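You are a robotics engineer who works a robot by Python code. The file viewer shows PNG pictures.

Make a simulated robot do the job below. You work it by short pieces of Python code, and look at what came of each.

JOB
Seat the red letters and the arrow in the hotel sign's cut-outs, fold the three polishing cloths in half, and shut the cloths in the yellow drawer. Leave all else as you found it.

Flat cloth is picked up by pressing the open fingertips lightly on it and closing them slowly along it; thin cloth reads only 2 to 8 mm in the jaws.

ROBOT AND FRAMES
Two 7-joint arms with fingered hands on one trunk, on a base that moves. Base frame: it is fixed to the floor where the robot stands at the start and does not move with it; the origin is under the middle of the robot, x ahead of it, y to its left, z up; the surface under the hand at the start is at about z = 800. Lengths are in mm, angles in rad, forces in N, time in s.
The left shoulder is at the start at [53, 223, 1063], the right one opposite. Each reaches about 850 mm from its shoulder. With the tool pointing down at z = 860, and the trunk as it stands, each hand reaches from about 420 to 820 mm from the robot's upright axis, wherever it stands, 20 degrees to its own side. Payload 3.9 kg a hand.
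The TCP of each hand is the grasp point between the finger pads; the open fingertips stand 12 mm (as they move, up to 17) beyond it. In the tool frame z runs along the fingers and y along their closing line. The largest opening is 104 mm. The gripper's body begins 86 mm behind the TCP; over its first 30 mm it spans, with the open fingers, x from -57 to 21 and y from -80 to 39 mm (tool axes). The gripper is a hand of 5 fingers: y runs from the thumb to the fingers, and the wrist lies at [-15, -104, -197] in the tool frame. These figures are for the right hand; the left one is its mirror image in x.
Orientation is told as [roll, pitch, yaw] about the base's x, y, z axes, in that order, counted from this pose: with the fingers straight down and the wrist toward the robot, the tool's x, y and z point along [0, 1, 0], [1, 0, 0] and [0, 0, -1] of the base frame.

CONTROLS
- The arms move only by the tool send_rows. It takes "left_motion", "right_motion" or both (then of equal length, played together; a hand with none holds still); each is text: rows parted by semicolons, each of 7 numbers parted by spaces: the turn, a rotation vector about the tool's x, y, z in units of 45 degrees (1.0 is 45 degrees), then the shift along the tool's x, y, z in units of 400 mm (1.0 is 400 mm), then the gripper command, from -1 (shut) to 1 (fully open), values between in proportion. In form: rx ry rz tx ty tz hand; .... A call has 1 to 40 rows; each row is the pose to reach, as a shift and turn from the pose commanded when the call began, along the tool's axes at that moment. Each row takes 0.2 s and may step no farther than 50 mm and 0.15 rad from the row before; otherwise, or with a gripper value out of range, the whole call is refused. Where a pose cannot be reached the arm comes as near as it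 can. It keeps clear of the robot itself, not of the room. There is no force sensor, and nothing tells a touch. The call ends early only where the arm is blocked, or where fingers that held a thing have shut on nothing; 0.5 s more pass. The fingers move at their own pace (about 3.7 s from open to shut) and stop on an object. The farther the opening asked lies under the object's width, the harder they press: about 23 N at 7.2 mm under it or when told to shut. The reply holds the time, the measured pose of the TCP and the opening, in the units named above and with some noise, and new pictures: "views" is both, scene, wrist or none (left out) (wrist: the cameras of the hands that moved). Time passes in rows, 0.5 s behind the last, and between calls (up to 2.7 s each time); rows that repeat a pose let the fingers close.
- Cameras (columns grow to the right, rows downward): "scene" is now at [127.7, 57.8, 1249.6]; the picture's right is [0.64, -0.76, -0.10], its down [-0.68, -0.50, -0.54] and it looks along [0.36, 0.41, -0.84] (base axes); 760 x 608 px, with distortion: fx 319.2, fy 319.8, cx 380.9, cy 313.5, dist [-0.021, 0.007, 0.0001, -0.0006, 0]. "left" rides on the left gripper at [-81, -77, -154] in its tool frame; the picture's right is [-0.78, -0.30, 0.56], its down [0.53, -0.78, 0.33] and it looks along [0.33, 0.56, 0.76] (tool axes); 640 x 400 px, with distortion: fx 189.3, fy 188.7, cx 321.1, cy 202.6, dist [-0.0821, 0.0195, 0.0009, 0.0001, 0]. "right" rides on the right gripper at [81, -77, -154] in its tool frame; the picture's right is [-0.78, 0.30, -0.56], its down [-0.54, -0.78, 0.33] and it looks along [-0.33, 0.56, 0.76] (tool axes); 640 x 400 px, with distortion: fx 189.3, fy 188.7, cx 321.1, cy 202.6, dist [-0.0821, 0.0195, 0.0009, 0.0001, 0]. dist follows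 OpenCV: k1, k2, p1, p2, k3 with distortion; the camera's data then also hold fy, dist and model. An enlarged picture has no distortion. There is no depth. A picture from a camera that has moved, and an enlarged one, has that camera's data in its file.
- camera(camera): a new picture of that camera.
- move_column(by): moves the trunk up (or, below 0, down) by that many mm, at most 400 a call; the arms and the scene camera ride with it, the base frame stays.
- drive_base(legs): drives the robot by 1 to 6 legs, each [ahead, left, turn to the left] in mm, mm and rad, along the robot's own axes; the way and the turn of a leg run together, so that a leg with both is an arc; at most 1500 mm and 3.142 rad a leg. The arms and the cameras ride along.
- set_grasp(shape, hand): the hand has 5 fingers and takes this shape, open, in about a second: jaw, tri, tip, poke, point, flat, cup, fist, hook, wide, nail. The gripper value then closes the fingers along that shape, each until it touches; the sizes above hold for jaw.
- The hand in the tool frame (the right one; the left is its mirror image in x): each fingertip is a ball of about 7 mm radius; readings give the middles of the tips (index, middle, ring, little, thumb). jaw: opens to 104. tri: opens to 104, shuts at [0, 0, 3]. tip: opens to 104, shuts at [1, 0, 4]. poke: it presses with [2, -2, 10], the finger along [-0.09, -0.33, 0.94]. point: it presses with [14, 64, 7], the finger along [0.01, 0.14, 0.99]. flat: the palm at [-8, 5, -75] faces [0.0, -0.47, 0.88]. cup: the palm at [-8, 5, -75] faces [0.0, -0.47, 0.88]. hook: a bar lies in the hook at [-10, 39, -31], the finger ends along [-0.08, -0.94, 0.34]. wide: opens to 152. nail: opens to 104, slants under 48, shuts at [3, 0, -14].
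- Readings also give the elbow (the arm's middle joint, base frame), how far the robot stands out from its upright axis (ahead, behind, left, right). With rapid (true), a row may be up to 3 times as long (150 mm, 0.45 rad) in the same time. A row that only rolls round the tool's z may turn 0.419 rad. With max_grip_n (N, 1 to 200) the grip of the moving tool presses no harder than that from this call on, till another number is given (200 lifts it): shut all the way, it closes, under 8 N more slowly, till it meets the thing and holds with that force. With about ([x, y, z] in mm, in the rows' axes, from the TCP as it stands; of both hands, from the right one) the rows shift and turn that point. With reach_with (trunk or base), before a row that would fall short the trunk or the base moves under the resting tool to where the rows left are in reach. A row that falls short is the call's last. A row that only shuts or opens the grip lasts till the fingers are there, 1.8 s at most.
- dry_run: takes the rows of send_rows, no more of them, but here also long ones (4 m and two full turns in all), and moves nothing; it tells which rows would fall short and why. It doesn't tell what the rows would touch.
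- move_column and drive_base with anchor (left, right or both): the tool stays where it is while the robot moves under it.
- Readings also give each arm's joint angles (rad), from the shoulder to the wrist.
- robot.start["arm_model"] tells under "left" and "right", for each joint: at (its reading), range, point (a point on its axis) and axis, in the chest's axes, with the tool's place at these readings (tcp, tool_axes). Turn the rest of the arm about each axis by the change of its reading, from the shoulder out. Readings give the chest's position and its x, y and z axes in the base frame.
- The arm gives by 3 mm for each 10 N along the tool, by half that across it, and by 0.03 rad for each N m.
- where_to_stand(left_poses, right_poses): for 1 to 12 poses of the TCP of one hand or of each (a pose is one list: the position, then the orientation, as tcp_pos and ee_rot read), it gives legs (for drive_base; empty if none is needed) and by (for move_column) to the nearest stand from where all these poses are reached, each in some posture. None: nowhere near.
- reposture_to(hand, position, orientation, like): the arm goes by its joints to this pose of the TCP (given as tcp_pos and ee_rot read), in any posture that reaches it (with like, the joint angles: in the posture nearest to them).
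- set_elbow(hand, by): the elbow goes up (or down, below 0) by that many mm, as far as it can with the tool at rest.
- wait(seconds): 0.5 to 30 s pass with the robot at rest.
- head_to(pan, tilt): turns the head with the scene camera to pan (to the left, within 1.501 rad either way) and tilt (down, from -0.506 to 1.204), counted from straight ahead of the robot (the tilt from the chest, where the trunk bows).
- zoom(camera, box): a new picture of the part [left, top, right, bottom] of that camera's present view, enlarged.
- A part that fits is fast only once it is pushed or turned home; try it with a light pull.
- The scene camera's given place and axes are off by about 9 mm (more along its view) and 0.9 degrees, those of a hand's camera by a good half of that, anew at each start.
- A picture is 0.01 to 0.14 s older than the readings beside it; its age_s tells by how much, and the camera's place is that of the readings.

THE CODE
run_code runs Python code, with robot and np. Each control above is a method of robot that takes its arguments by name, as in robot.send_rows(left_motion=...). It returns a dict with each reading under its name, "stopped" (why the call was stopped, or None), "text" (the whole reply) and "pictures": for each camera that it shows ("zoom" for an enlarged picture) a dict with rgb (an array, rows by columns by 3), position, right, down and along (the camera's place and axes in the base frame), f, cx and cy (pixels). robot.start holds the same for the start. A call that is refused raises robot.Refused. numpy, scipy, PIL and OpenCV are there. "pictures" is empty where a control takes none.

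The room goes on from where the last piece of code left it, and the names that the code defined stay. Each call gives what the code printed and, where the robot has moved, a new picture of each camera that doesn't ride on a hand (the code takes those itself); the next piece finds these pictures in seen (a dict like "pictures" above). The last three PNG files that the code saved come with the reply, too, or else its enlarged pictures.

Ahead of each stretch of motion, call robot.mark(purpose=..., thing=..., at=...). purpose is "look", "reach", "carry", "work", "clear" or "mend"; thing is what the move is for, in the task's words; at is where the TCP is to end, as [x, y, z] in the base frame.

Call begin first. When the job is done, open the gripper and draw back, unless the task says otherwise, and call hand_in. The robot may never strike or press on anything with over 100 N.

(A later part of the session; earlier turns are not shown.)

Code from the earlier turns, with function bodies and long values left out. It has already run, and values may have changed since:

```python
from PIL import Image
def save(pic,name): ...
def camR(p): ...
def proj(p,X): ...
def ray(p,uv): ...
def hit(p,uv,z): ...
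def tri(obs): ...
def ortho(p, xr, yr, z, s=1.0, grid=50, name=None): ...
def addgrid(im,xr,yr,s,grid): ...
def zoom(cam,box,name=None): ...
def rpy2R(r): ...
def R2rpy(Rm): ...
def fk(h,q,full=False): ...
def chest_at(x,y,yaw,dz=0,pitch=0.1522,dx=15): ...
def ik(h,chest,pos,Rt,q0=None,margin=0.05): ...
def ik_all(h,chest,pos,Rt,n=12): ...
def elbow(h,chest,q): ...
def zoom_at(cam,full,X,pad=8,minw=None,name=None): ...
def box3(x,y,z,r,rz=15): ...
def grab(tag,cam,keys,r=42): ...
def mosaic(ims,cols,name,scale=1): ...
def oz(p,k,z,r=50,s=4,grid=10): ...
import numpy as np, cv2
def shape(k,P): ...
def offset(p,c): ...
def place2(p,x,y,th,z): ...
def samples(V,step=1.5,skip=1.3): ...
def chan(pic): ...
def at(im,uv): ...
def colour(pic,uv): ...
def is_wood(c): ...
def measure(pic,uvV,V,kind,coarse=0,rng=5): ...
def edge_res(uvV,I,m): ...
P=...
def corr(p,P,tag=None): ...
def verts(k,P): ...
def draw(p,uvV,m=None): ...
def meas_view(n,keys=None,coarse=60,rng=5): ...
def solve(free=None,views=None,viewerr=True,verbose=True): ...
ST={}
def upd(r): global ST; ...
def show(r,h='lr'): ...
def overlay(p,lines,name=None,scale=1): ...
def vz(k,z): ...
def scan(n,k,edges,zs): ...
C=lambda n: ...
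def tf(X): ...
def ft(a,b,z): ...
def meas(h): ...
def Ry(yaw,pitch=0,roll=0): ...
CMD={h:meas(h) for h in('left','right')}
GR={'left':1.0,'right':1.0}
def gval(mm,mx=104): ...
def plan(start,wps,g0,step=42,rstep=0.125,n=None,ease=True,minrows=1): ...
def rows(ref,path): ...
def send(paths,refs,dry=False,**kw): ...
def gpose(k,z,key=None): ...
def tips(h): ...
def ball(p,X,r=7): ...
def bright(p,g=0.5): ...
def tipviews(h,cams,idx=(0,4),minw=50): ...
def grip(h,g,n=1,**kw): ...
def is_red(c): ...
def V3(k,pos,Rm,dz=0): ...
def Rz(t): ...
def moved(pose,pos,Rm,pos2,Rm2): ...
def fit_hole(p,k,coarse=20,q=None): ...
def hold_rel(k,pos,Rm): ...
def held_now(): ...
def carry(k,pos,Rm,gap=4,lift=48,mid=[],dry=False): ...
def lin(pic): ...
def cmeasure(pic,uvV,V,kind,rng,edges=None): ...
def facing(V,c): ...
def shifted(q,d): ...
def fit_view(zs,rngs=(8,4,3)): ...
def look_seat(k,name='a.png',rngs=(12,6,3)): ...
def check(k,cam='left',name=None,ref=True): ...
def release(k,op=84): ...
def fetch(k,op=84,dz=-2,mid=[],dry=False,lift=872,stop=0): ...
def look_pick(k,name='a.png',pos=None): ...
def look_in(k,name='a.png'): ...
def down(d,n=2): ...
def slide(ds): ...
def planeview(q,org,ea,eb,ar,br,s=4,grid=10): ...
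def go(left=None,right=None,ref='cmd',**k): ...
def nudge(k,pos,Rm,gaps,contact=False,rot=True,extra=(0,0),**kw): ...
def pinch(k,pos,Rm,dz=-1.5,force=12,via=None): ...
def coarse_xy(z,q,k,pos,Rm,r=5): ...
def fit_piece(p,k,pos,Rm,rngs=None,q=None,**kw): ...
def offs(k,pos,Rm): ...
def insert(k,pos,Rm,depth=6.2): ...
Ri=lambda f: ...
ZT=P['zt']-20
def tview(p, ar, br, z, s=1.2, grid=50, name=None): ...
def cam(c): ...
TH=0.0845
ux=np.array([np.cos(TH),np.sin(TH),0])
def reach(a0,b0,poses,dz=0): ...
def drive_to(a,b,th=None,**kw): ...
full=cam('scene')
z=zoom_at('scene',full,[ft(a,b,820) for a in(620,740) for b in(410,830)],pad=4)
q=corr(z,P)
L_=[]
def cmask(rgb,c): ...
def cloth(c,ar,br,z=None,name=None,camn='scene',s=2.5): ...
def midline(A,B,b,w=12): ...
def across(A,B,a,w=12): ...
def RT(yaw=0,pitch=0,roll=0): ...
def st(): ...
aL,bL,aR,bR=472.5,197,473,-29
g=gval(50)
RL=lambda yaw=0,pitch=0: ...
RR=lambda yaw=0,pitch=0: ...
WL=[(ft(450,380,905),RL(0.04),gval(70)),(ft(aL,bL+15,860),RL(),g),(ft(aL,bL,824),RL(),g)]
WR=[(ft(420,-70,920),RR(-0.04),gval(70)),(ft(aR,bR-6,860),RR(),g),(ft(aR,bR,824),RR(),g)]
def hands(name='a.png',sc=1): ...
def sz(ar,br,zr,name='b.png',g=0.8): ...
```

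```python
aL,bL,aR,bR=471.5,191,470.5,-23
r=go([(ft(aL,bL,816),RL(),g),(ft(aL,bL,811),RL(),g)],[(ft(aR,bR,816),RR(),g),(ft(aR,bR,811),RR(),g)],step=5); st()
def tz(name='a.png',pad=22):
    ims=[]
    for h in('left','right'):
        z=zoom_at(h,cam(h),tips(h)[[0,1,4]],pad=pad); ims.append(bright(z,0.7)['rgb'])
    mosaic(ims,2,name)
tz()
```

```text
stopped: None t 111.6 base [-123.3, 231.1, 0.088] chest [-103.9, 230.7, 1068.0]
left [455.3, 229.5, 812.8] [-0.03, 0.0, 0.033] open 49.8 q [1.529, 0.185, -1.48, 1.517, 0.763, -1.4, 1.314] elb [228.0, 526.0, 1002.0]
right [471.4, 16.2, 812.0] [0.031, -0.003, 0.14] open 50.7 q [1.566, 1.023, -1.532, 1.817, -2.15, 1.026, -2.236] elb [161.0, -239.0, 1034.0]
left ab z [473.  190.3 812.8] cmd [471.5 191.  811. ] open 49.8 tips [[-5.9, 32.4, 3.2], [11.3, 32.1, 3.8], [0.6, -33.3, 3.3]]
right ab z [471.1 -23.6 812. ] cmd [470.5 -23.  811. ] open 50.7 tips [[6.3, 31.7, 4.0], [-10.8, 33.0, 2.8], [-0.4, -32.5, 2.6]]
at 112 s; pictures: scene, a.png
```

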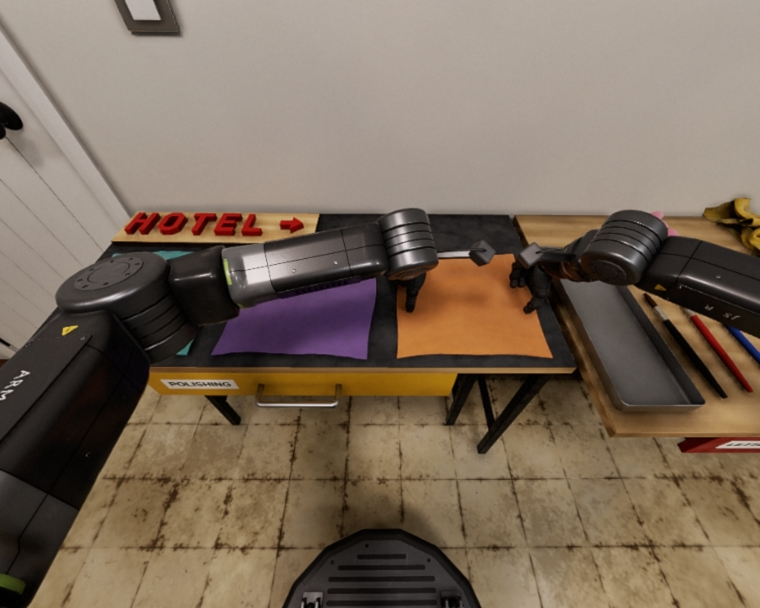

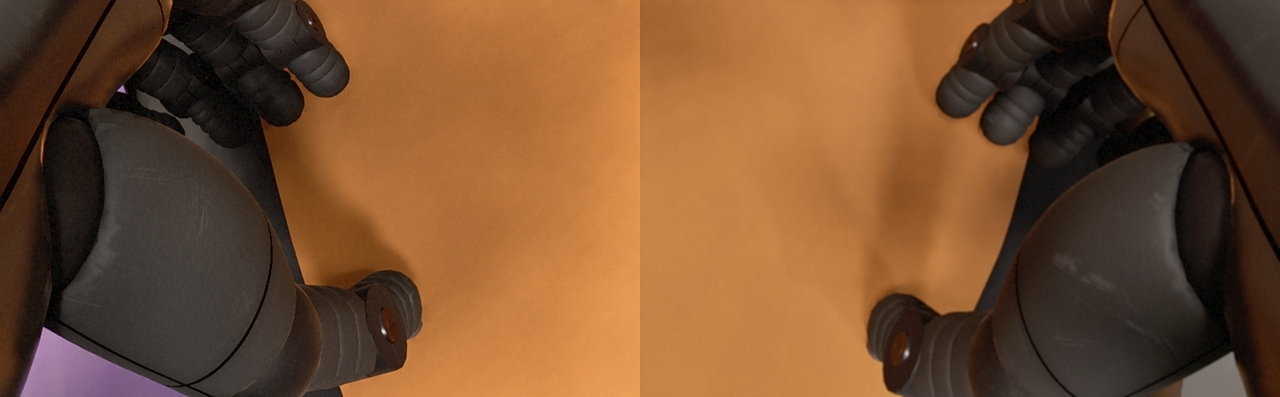

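```python
def close_along(op0,dz=0,force=20,hs=('left','right'),step=4):
    ops=list(np.arange(op0-step,12,-step)); paths={}
    for h in hs:
        p,Rm=CMD[h]; paths[h]=[(p+[0,0,dz],Rm,gval(op0))]*(1 if dz else 0)+[(p+[0,0,dz],Rm,gval(o)) for o in ops]+[(p+[0,0,dz],Rm,-1)]
    return send(paths,{h:CMD[h] for h in hs},max_grip_n=force)
robot.mark(purpose='work',thing='orange polishing cloth',at=ft(aL,bL,810).round().tolist())
r=close_along(50,dz=-1); st(); tz(pad=40); sz((330,620),(-70,240),(800,860));
```

```text
STOPPED stopped in row 11 (left hand): the held thing left the tool; the commanded pose is now the measured one
stopped: stopped in row 11 (left hand): the held thing left the tool; the commanded pose is now the measured one t 117.1 base [-123.3, 231.1, 0.088] chest [-103.9, 230.6, 1068.0]
left [455.1, 229.0, 812.6] [-0.03, 0.002, 0.033] open 0.0 q [1.529, 0.183, -1.478, 1.513, 0.764, -1.4, 1.312] elb [229.0, 526.0, 1002.0]
right [471.5, 16.7, 811.2] [0.031, -0.003, 0.14] open 2.5 q [1.564, 1.023, -1.532, 1.817, -2.154, 1.026, -2.232] elb [162.0, -238.0, 1034.0]
left ab z [472.8 189.8 812.6] cmd [471.5 191.  810. ] open 0.0 tips [[-7.9, -1.8, 1.5], [10.9, 6.9, 4.5], [1.1, 8.2, -1.0]]
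right ab z [471.2 -23.2 811.2] cmd [470.5 -23.  810. ] open 2.5 tips [[6.9, 8.5, 4.2], [-9.8, 7.5, 2.8], [1.1, 3.6, -0.7]]
at 117 s; pictures: scene, a.png, b.png
```

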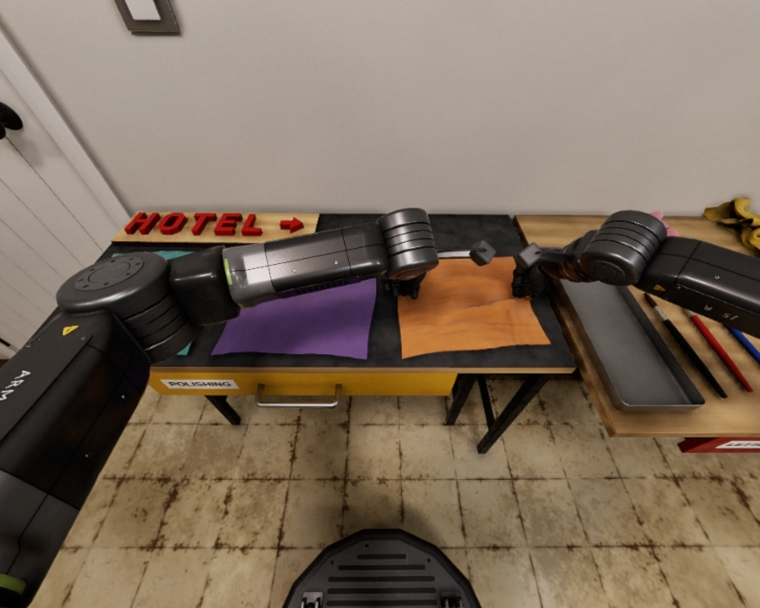

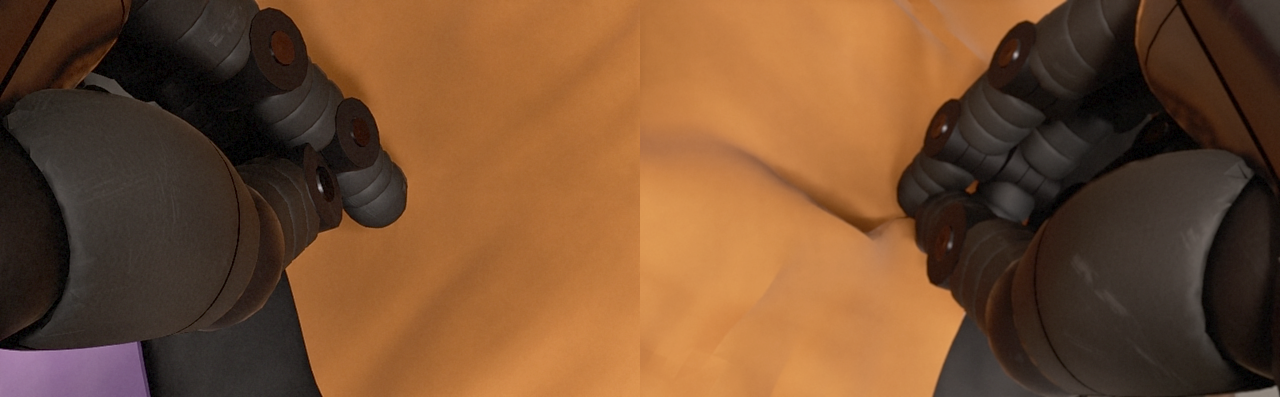

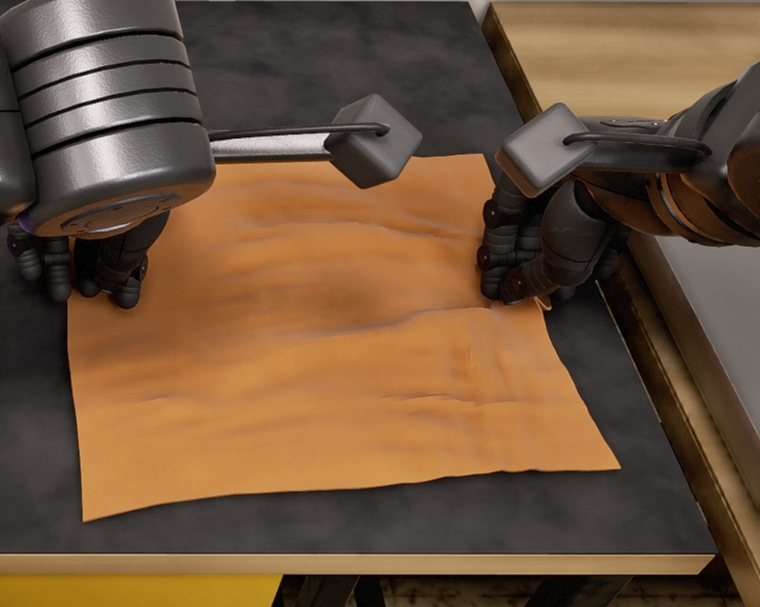

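```python
for h in CMD: CMD[h]=meas(h)
A,B=cloth('orange',(320,630),(-75,240),name='a.png')
mosaic([tview(corr(cam('left'),P),(320,630),(-75,240),ZT+3,2,20),tview(corr(cam('right'),P),(320,630),(-75,240),ZT+3,2,20)],2,'b.png')
```

```text
orange {'FL': (565.0, 154.0), 'FR': (598.0, -43.0), 'NR': (368.0, -48.0), 'NL': (338.0, 210.0)} area 50491
at 117 s; pictures: a.png, b.png
```

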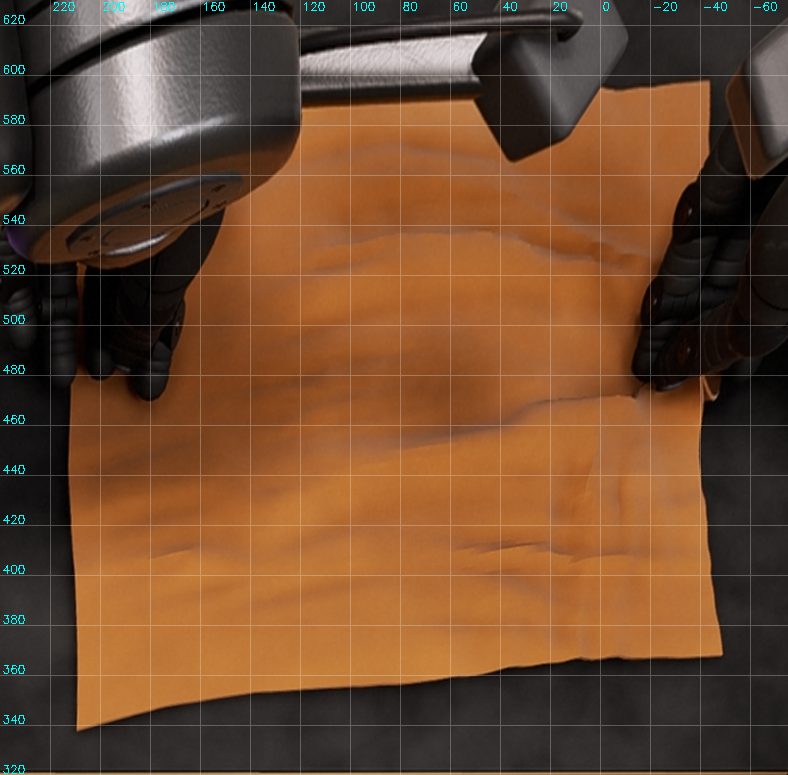

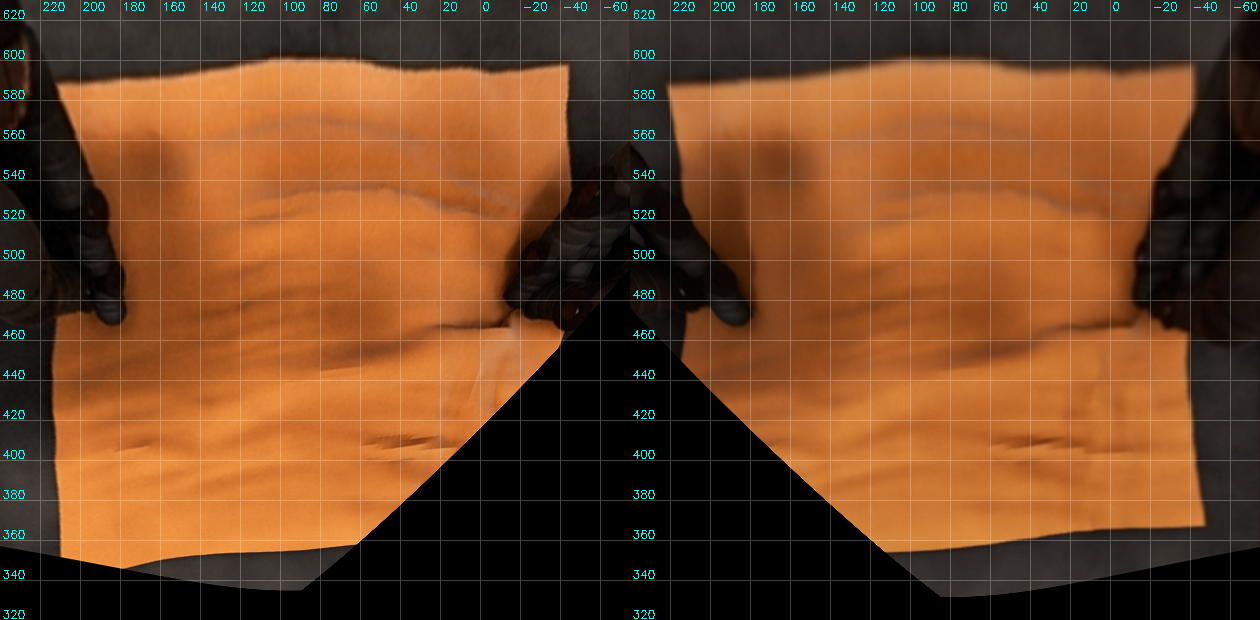

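```python
robot.mark(purpose='mend',thing='orange polishing cloth',at=ft(462,190,809).round().tolist())
p0,R0_=CMD['left']; RLp=RT(-0.05,-0.02,0); g=gval(60); GR['left']=-1
path=[(p0+[0,0,7],R0_,gval(20)),(ft(466,190,822),RLp,g),(ft(466,190,822),RLp,g),(ft(462,190,817),RLp,g),(ft(462,190,812),RLp,g),(ft(462,190,808.5),RLp,g)]
r=send({'left':path},{'left':CMD['left']}); st()
p,Rm=CMD['left']; r=send({'left':[(p,Rm,gval(o)) for o in np.arange(56,27,-4)]},{'left':CMD['left']}); st()
tz(pad=40)
mosaic([tview(corr(cam('left'),P),(320,630),(-75,240),ZT+3,2,20),tview(corr(cam('right'),P),(320,630),(-75,240),ZT+3,2,20)],2,'b.png')
```

```text
stopped: None t 118.6 base [-123.3, 231.1, 0.088] chest [-104.7, 230.8, 1068.2]
left [444.7, 228.1, 812.9] [-0.005, -0.023, 0.035] open 59.9 q [1.525, 0.183, -1.492, 1.564, 0.726, -1.44, 1.347] elb [228.0, 526.0, 1000.0]
left ab z [462.4 189.8 812.9] cmd [462.  190.  808.5] open 59.9 tips [[-5.8, 37.8, 4.1], [11.6, 36.3, 3.9], [0.0, -38.1, 3.2]]
right ab z [470.7 -23.1 811.3] cmd [471.2 -23.2 811.2] open 2.5 tips [[6.9, 8.5, 4.2], [-9.8, 7.5, 2.8], [1.1, 3.6, -0.7]]
stopped: None t 121.5 base [-123.3, 231.0, 0.088] chest [-104.2, 230.7, 1068.1]
left [446.1, 227.8, 812.2] [-0.007, -0.031, 0.035] open 25.5 q [1.524, 0.183, -1.494, 1.566, 0.716, -1.436, 1.353] elb [228.0, 526.0, 1000.0]
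left ab z [463.7 189.3 812.2] cmd [462.  190.  808.5] open 25.5 tips [[-6.5, 21.2, 4.0], [11.1, 21.0, 3.7], [0.5, -16.9, 1.7]]
right ab z [470.9 -23.1 811.2] cmd [471.2 -23.2 811.2] open 2.8 tips [[6.9, 8.5, 4.2], [-9.8, 7.5, 2.8], [1.0, 4.4, -0.5]]
at 122 s; pictures: scene, a.png, b.png
```

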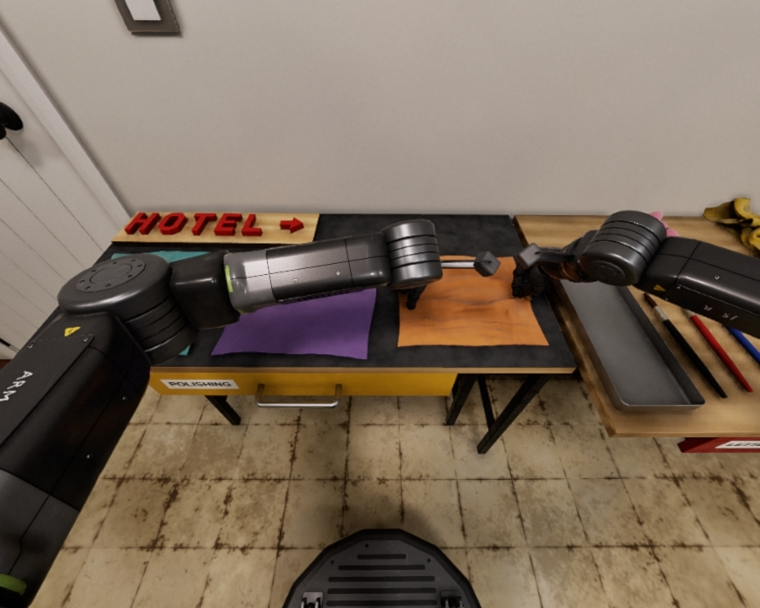

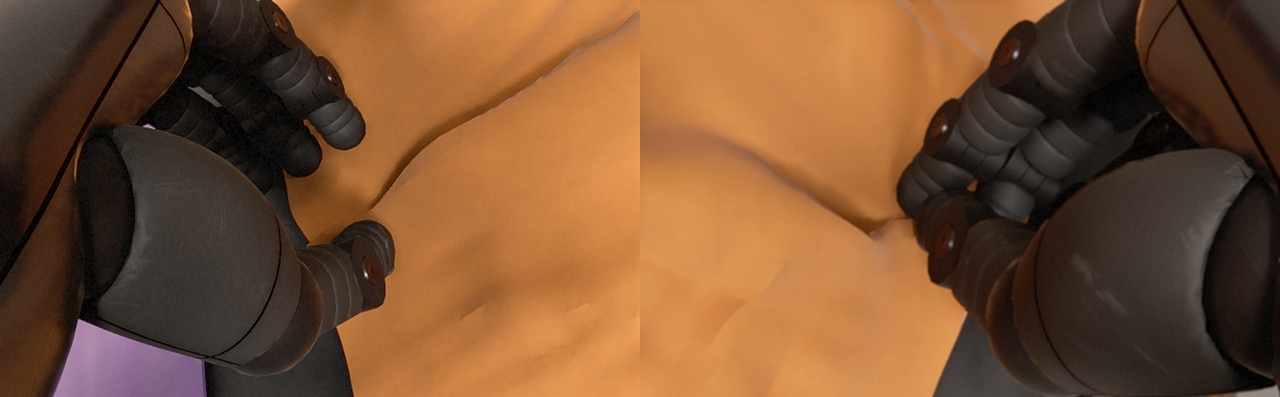

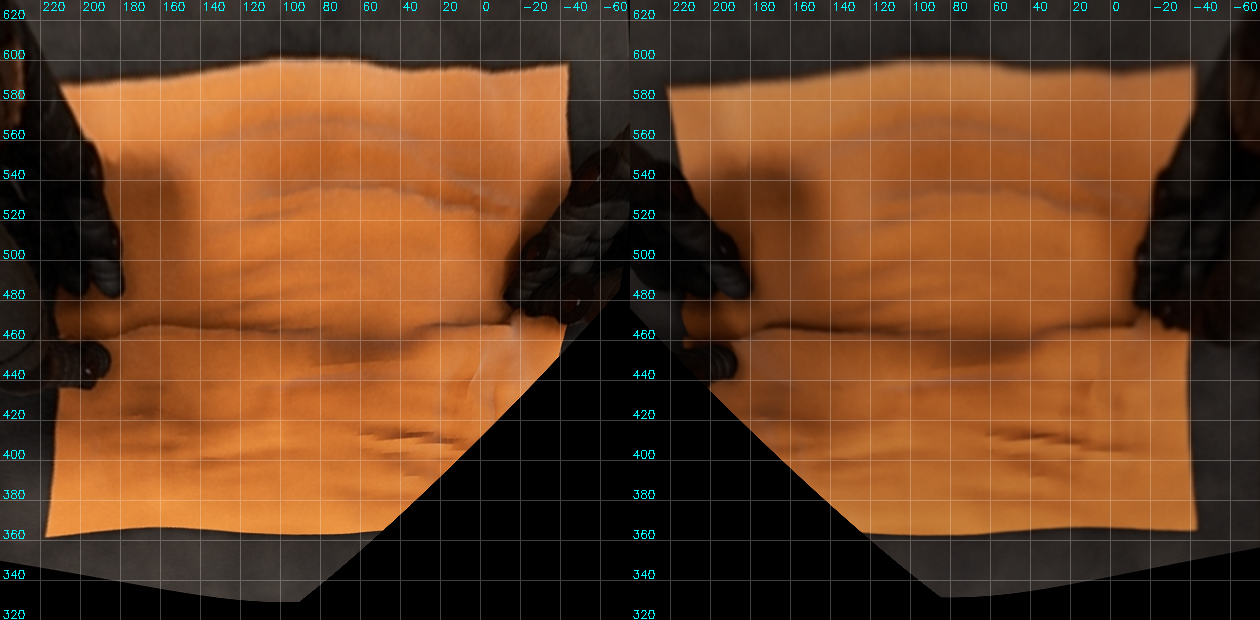

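```python
p,Rm=CMD['left']; R1=RT(-0.05,0.0,0)
r=send({'left':[(p+[0,0,0.5],R1,gval(o)) for o in (24,20,16)]+[(p+[0,0,1],R1,-1)]},{'left':CMD['left']}); st()
tz(pad=40)
mosaic([tview(corr(cam('left'),P),(320,630),(-75,240),ZT+3,2,20),tview(corr(cam('right'),P),(320,630),(-75,240),ZT+3,2,20)],2,'b.png')
```

```text
STOPPED stopped in row 4 (left hand): the held thing left the tool; the commanded pose is now the measured one
stopped: stopped in row 4 (left hand): the held thing left the tool; the commanded pose is now the measured one t 124.9 base [-123.3, 231.0, 0.088] chest [-104.0, 230.8, 1067.9]
left [445.2, 227.4, 812.6] [-0.002, -0.009, 0.035] open 0.0 q [1.527, 0.175, -1.485, 1.548, 0.742, -1.445, 1.335] elb [229.0, 523.0, 1001.0]
left ab z [462.8 189.  812.6] cmd [462.  190.  809.5] open 0.0 tips [[-4.6, 4.0, 4.1], [11.1, 5.9, 4.5], [2.7, 0.6, 2.2]]
right ab z [471.  -22.9 811.3] cmd [471.2 -23.2 811.2] open 2.8 tips [[6.9, 8.5, 4.2], [-9.8, 7.5, 2.8], [1.0, 4.4, -0.5]]
at 126 s; pictures: scene, a.png, b.png
```

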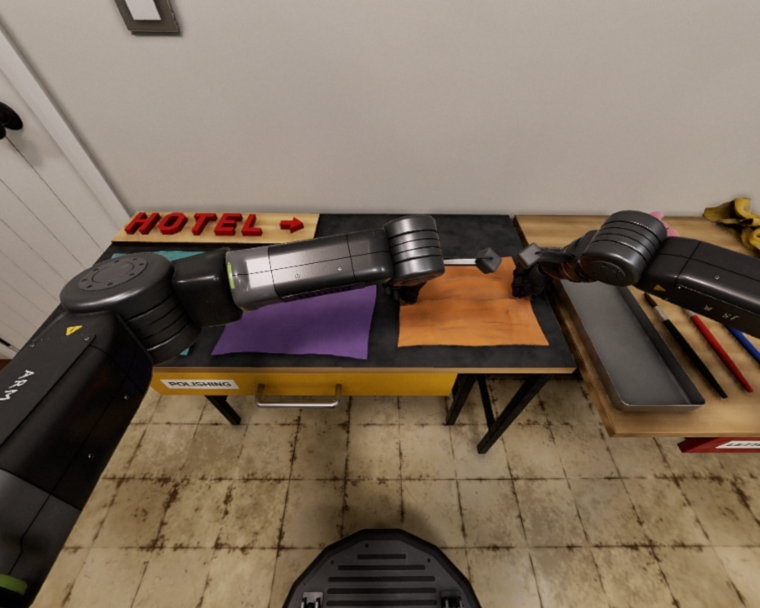

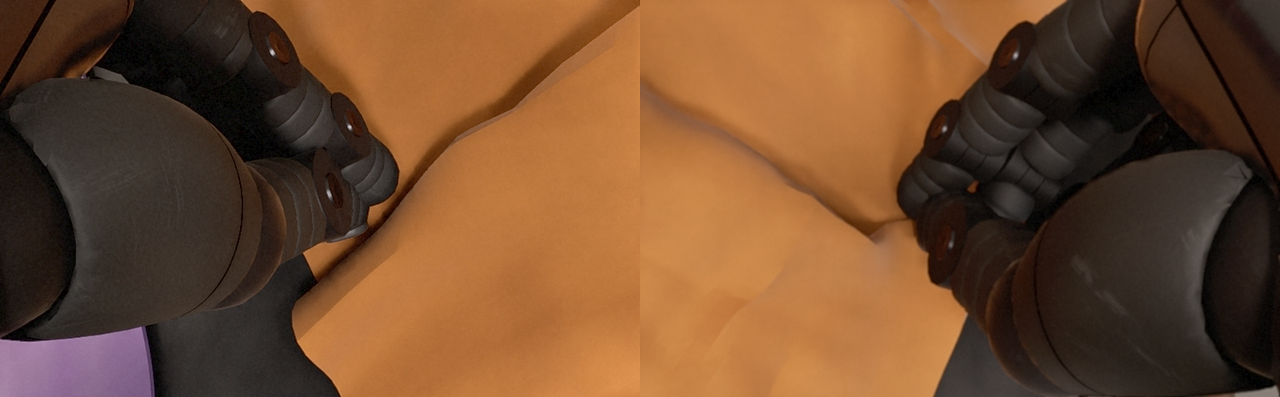

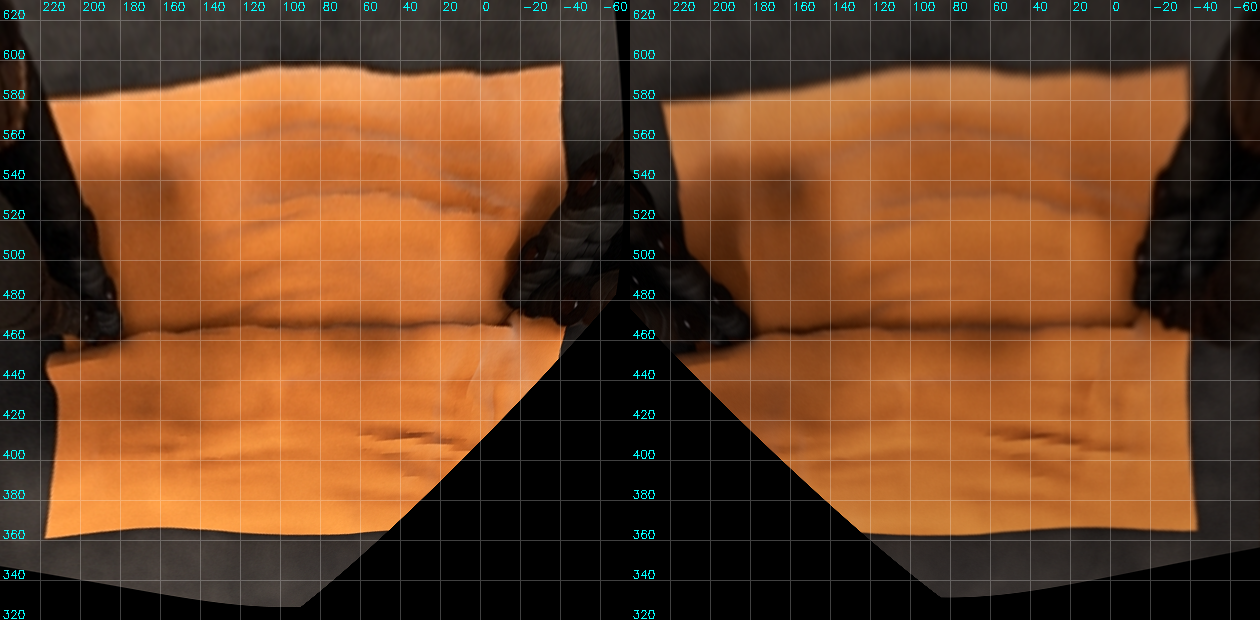

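```python
CMD['left']=meas('left'); GR['left']=-1
def pit(o): return float(np.interp(o,[8,16,25,45,70],[-0.07,-0.04,-0.02,-0.004,0.0]))
p0,R0_=CMD['left']; g=gval(60); R1=RT(-0.05,pit(60),0)
path=[(p0+[0,0,12],R0_,-1),(ft(463,190,832),R1,g),(ft(463,190,832),R1,g),(ft(462,190,822),R1,g),(ft(462,190,813),R1,g),(ft(462,190,808),R1,g)]
r=send({'left':path},{'left':CMD['left']},max_grip_n=12); st()
p,Rm=CMD['left']; r=send({'left':[(p,RT(-0.05,pit(o),0),gval(o)) for o in np.arange(56,15,-4)]},{'left':CMD['left']}); st()
tz(pad=40)
mosaic([tview(corr(cam('left'),P),(320,630),(-75,240),ZT+3,2,20),tview(corr(cam('right'),P),(320,630),(-75,240),ZT+3,2,20)],2,'b.png')
```

```text
stopped: None t 129.1 base [-123.3, 231.1, 0.088] chest [-104.9, 230.7, 1068.2]
left [445.1, 227.7, 812.3] [-0.004, -0.007, 0.035] open 59.9 q [1.517, 0.175, -1.475, 1.546, 0.735, -1.447, 1.326] elb [228.0, 523.0, 998.0]
left ab z [462.7 189.3 812.3] cmd [462. 190. 808.] open 59.9 tips [[-6.6, 37.2, 3.9], [10.9, 37.2, 4.3], [0.3, -37.3, 3.1]]
right ab z [470.7 -23.  811.3] cmd [471.2 -23.2 811.2] open 2.8 tips [[6.9, 8.5, 4.2], [-9.8, 7.5, 2.8], [1.0, 4.4, -0.5]]
stopped: None t 132.6 base [-123.3, 231.1, 0.088] chest [-104.4, 230.7, 1068.1]
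left [445.6, 227.7, 811.2] [-0.005, -0.045, 0.037] open 18.5 q [1.51, 0.183, -1.487, 1.574, 0.689, -1.445, 1.356] elb [227.0, 526.0, 996.0]
left ab z [463.2 189.3 811.2] cmd [462. 190. 808.] open 18.5 tips [[-6.2, 12.3, 2.8], [11.2, 16.8, 2.8], [-1.3, -4.9, 0.4]]
right ab z [470.9 -23.  811.4] cmd [471.2 -23.2 811.2] open 2.8 tips [[6.9, 8.5, 4.2], [-9.8, 7.5, 2.8], [1.0, 4.4, -0.5]]
at 133 s; pictures: scene, a.png, b.png
```

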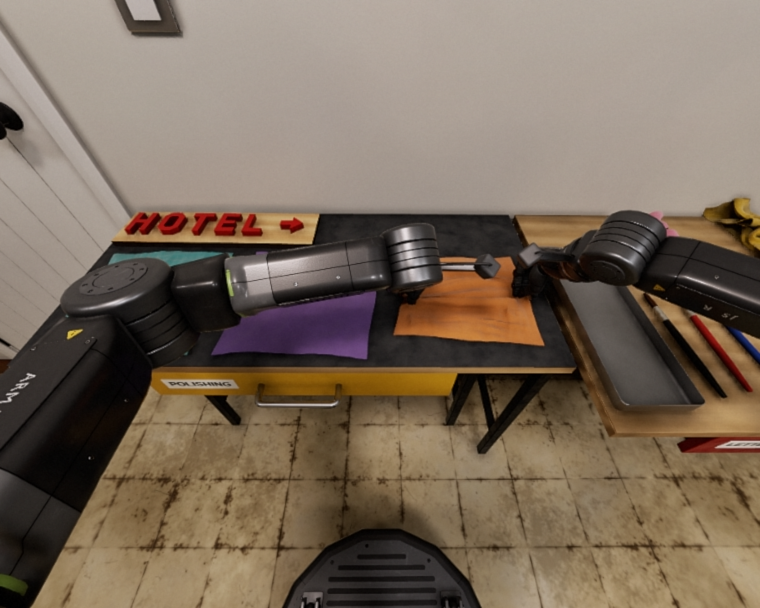

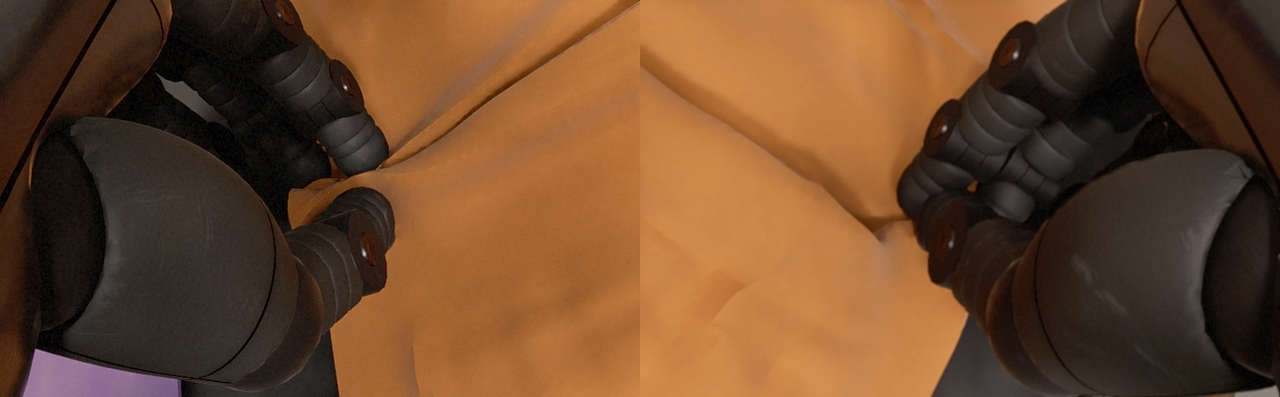

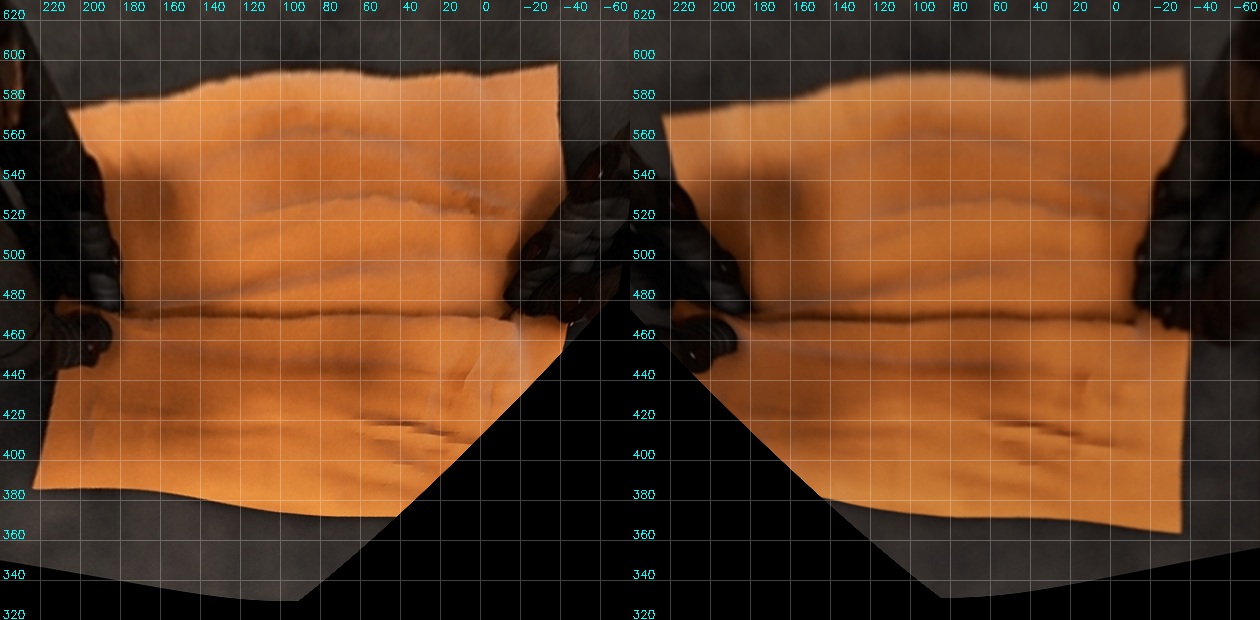

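```python
p,Rm=CMD['left']; r=send({'left':[(p,RT(-0.05,-0.07,0),-1)]},{'left':CMD['left']},max_grip_n=12); st()
if r['stopped']: CMD['left']=meas('left')
else:
    robot.mark(purpose='work',thing='orange polishing cloth',at=ft(480,190,925).round().tolist())
    r=go([(ft(465,190,850),RT(-0.05,-0.04,0),-1)],[(ft(471,-23,850),RR(),-1)],step=12); st()
tz(pad=60); sz((330,620),(-70,240),(800,860));
```

```text
stopped: None t 133.5 base [-123.3, 231.1, 0.088] chest [-104.7, 230.8, 1068.1]
left [445.0, 227.7, 811.8] [-0.005, -0.075, 0.037] open 13.4 q [1.506, 0.188, -1.496, 1.597, 0.654, -1.447, 1.379] elb [227.0, 527.0, 994.0]
left ab z [462.6 189.3 811.8] cmd [462. 190. 808.] open 13.4 tips [[-6.2, 12.3, 2.8], [12.0, 15.3, 2.8], [-1.0, -4.2, -0.3]]
right ab z [470.9 -22.8 811.5] cmd [471.2 -23.2 811.2] open 2.8 tips [[6.9, 8.5, 4.2], [-9.8, 7.5, 2.8], [1.0, 4.4, -0.5]]
stopped: None t 135.0 base [-123.3, 231.0, 0.088] chest [-103.4, 230.6, 1067.3]
left [447.9, 227.6, 850.5] [-0.004, -0.04, 0.037] open 12.0 q [1.581, 0.18, -1.447, 1.58, 0.766, -1.494, 1.328] elb [232.0, 525.0, 1018.0]
right [471.2, 16.9, 850.3] [0.031, -0.003, 0.14] open 2.8 q [1.632, 1.03, -1.492, 1.834, -2.079, 1.103, -2.271] elb [162.0, -240.0, 1046.0]
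left ab z [465.5 189.  850.5] cmd [465. 190. 850.] open 12.0 tips [[-5.7, 11.0, 3.4], [9.9, 13.4, 3.0], [-1.0, -4.2, -0.3]]
right ab z [470.9 -22.9 850.3] cmd [471. -23. 850.] open 2.8 tips [[6.9, 8.5, 4.2], [-9.8, 7.5, 2.8], [1.0, 4.4, -0.5]]
at 135 s; pictures: scene, a.png, b.png
```

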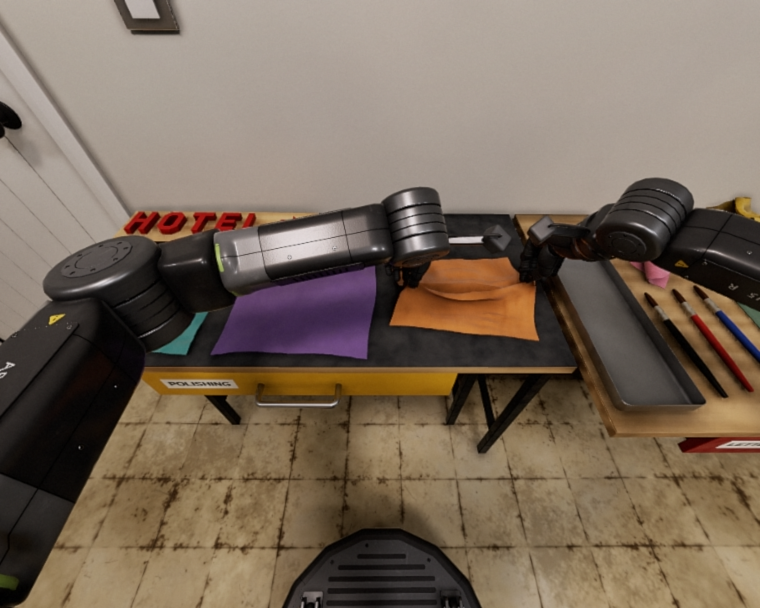

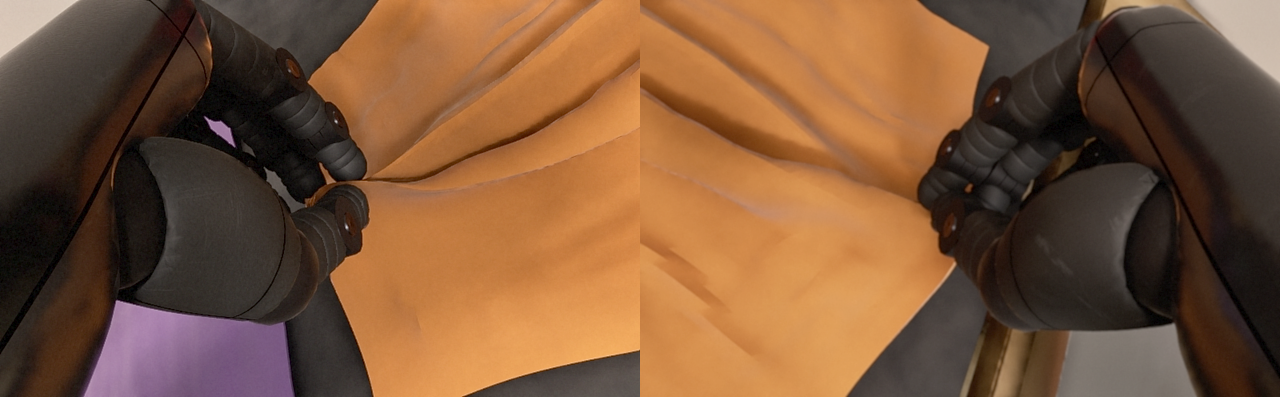

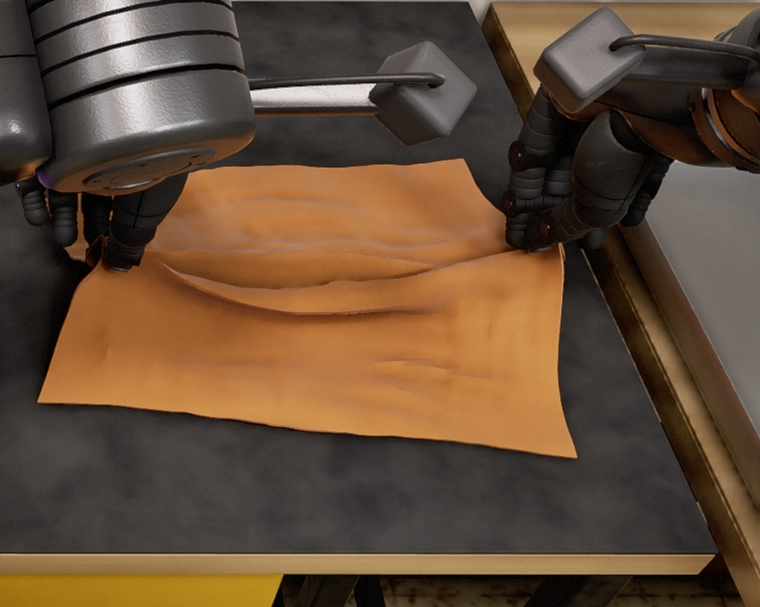

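```python
r=go([(ft(480,193,895),RT(-0.05,-0.03,0),-1),(ft(505,195,935),RT(-0.05,-0.03,0),-1)],[(ft(482,-25,895),RR(0,-0.02),-1),(ft(505,-26,935),RR(0,-0.03),-1)],step=18); st()
hands(); sz((400,600),(-70,240),(800,960));
```

```text
stopped: None t 136.9 base [-123.3, 231.1, 0.088] chest [-103.2, 230.7, 1067.6]
left [487.0, 236.0, 934.5] [-0.002, -0.03, 0.037] open 12.0 q [1.721, 0.136, -1.347, 1.391, 0.904, -1.513, 1.145] elb [237.0, 512.0, 1066.0]
right [505.2, 17.0, 935.7] [0.035, -0.03, 0.133] open 2.8 q [1.765, 0.953, -1.412, 1.686, -1.943, 1.22, -2.4] elb [180.0, -223.0, 1074.0]
left ab z [505.2 194.1 934.5] cmd [505. 195. 935.] open 12.0 tips [[-5.7, 11.0, 3.4], [9.9, 13.4, 3.0], [-2.2, -3.3, -0.2]]
right ab z [504.8 -25.7 935.7] cmd [505. -26. 935.] open 2.8 tips [[6.9, 8.5, 4.2], [-9.8, 7.5, 2.8], [1.0, 4.4, -0.5]]
at 137 s; pictures: scene, a.png, b.png
```

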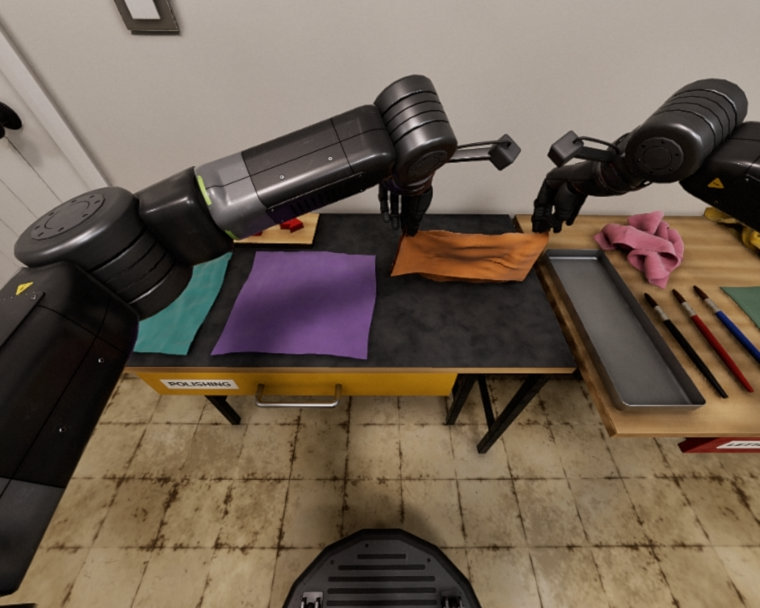

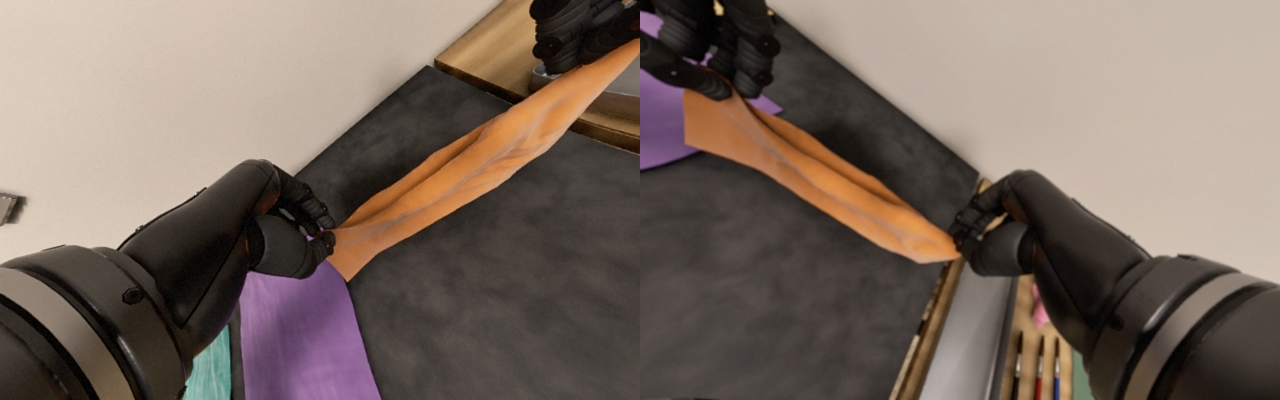

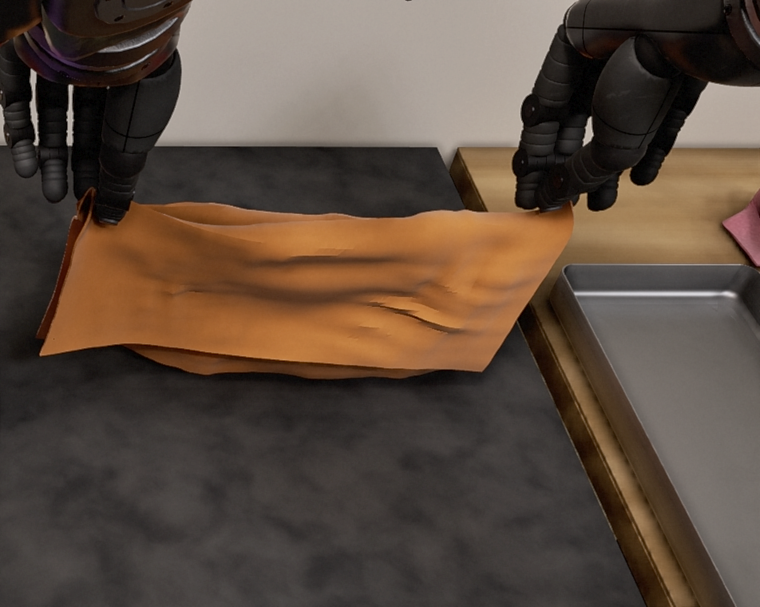

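```python
def laypath(h,b0,b1,a0,a1,z0,zend,pit=-0.4,yaw=0):
    s=-1 if h=='left' else 1; W=[]
    for f,zf in((0.25,0.86),(0.55,0.55),(0.82,0.18),(1.0,0.0)):
        W.append((ft(a0+(a1-a0)*f,b0+(b1-b0)*f,zend+(z0-zend)*zf),RT(yaw+s*0.05,pit*f,0),-1))
    return W
WL=laypath('left',195,195,505,375,935,821); WR=laypath('right',-26,-26,505,375,935,821)
d=go(WL,WR,dry=True,step=18)
if 'every row' in d['text']:
    robot.mark(purpose='work',thing='orange polishing cloth',at=ft(375,195,821).round().tolist())
    r=go(WL,WR,step=18); st(); hands(); sz((320,560),(-70,240),(800,860));
```

```text
every row is in reach
left fingertips at the last pose, as now bent (base frame): [[369.0, 220.0, 822.0], [370.0, 237.0, 823.0], [365.0, 252.0, 824.0], [361.0, 267.0, 836.0], [354.0, 224.0, 820.0]]
right fingertips at the last pose, as now bent (base frame): [[384.0, 14.0, 821.0], [385.0, -3.0, 821.0], [383.0, -20.0, 823.0], [382.0, -36.0, 834.0], [378.0, 8.0, 823.0]]
stopped: None t 140.7 base [-123.3, 231.1, 0.088] chest [-105.3, 230.3, 1067.9]
left [356.8, 224.8, 821.3] [-0.002, -0.401, 0.037] open 12.0 q [1.491, 0.211, -1.705, 2.047, 0.257, -1.744, 1.74] elb [223.0, 535.0, 985.0]
right [374.9, 5.8, 821.4] [0.005, -0.398, 0.133] open 2.8 q [0.319, 1.079, -0.379, 2.374, -2.848, 1.1, -2.189] elb [23.0, -267.0, 907.0]
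left ab z [374.5 193.9 821.3] cmd [375. 195. 821.] open 12.0 tips [[-5.7, 11.0, 3.4], [9.9, 13.4, 3.0], [-2.2, -3.3, -0.2]]
right ab z [374.1 -25.9 821.4] cmd [375. -26. 821.] open 2.8 tips [[6.9, 8.5, 4.2], [-9.8, 7.5, 2.8], [1.0, 4.4, -0.5]]
at 141 s; pictures: scene, a.png, b.png
```

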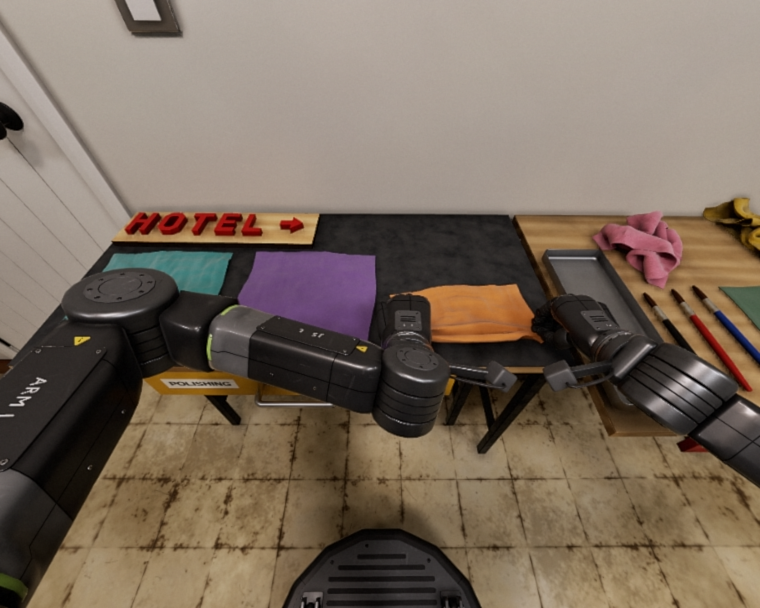

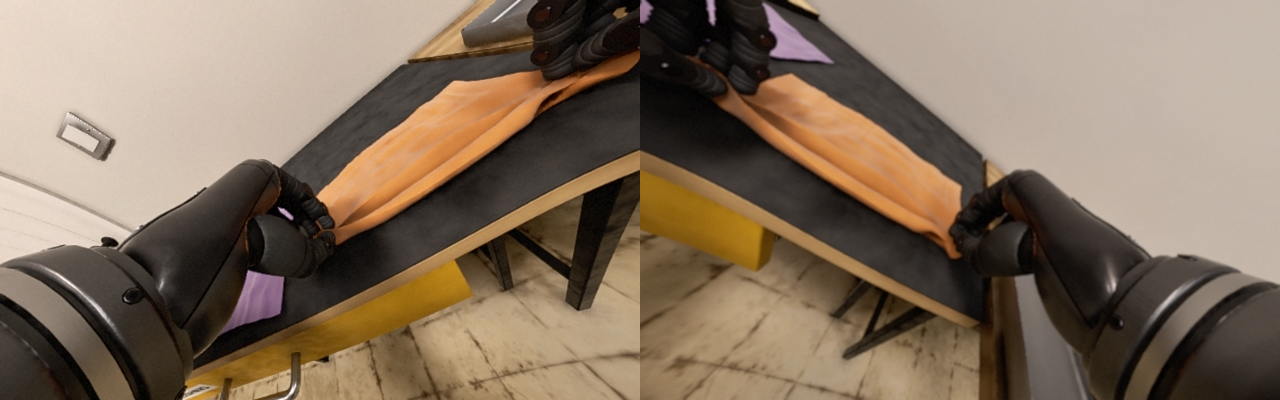

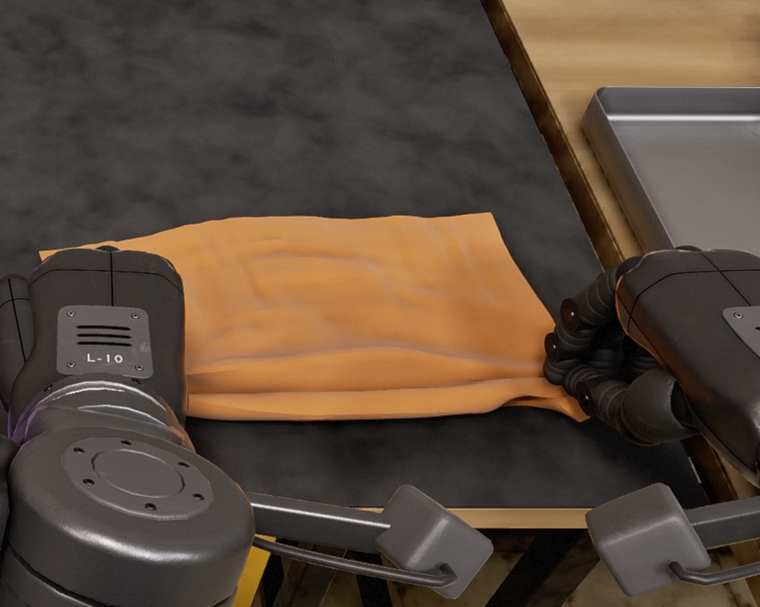

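```python
def let_go(back=16,up=55,op=44,hs=('left','right')):
    paths={}
    for h in hs:
        p,Rm=CMD[h]
        paths[h]=[(p+[0,0,4],Rm,gval(26)),(p-ux*back*0.3+[0,0,8],Rm,gval(op)),(p-ux*back*0.7+[0,0,13],Rm,gval(op)),(p-ux*back+[0,0,24],Rm,gval(op)),(p-ux*back+[0,0,up],Rm,gval(op))]
    return send(paths,{h:CMD[h] for h in hs})
robot.mark(purpose='clear',thing='orange polishing cloth',at=ft(359,195,876).round().tolist())
r=let_go(); st(); hands(); 
mosaic([tview(corr(cam('left'),P),(300,560),(-75,240),ZT+3,2,20),tview(corr(cam('right'),P),(300,560),(-75,240),ZT+3,2,20)],2,'b.png')
```

```text
stopped: None t 142.2 base [-123.3, 231.1, 0.088] chest [-104.9, 230.5, 1068.0]
left [341.8, 224.0, 875.9] [-0.002, -0.4, 0.037] open 43.7 q [1.569, 0.199, -1.6, 2.129, 0.377, -1.85, 1.705] elb [229.0, 531.0, 1012.0]
right [359.3, 5.0, 875.8] [0.002, -0.398, 0.133] open 44.2 q [0.421, 1.161, -0.316, 2.478, -2.677, 1.223, -2.175] elb [34.0, -278.0, 936.0]
left ab z [359.5 194.4 875.9] cmd [359. 195. 876.] open 43.7 tips [[-6.3, 28.4, 3.8], [11.0, 29.0, 4.8], [-0.3, -29.9, 3.2]]
right ab z [358.4 -25.3 875.8] cmd [359. -26. 876.] open 44.2 tips [[5.8, 29.0, 4.2], [-11.1, 28.8, 4.4], [-0.1, -30.7, 2.6]]
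at 142 s; pictures: scene, a.png, b.png
```

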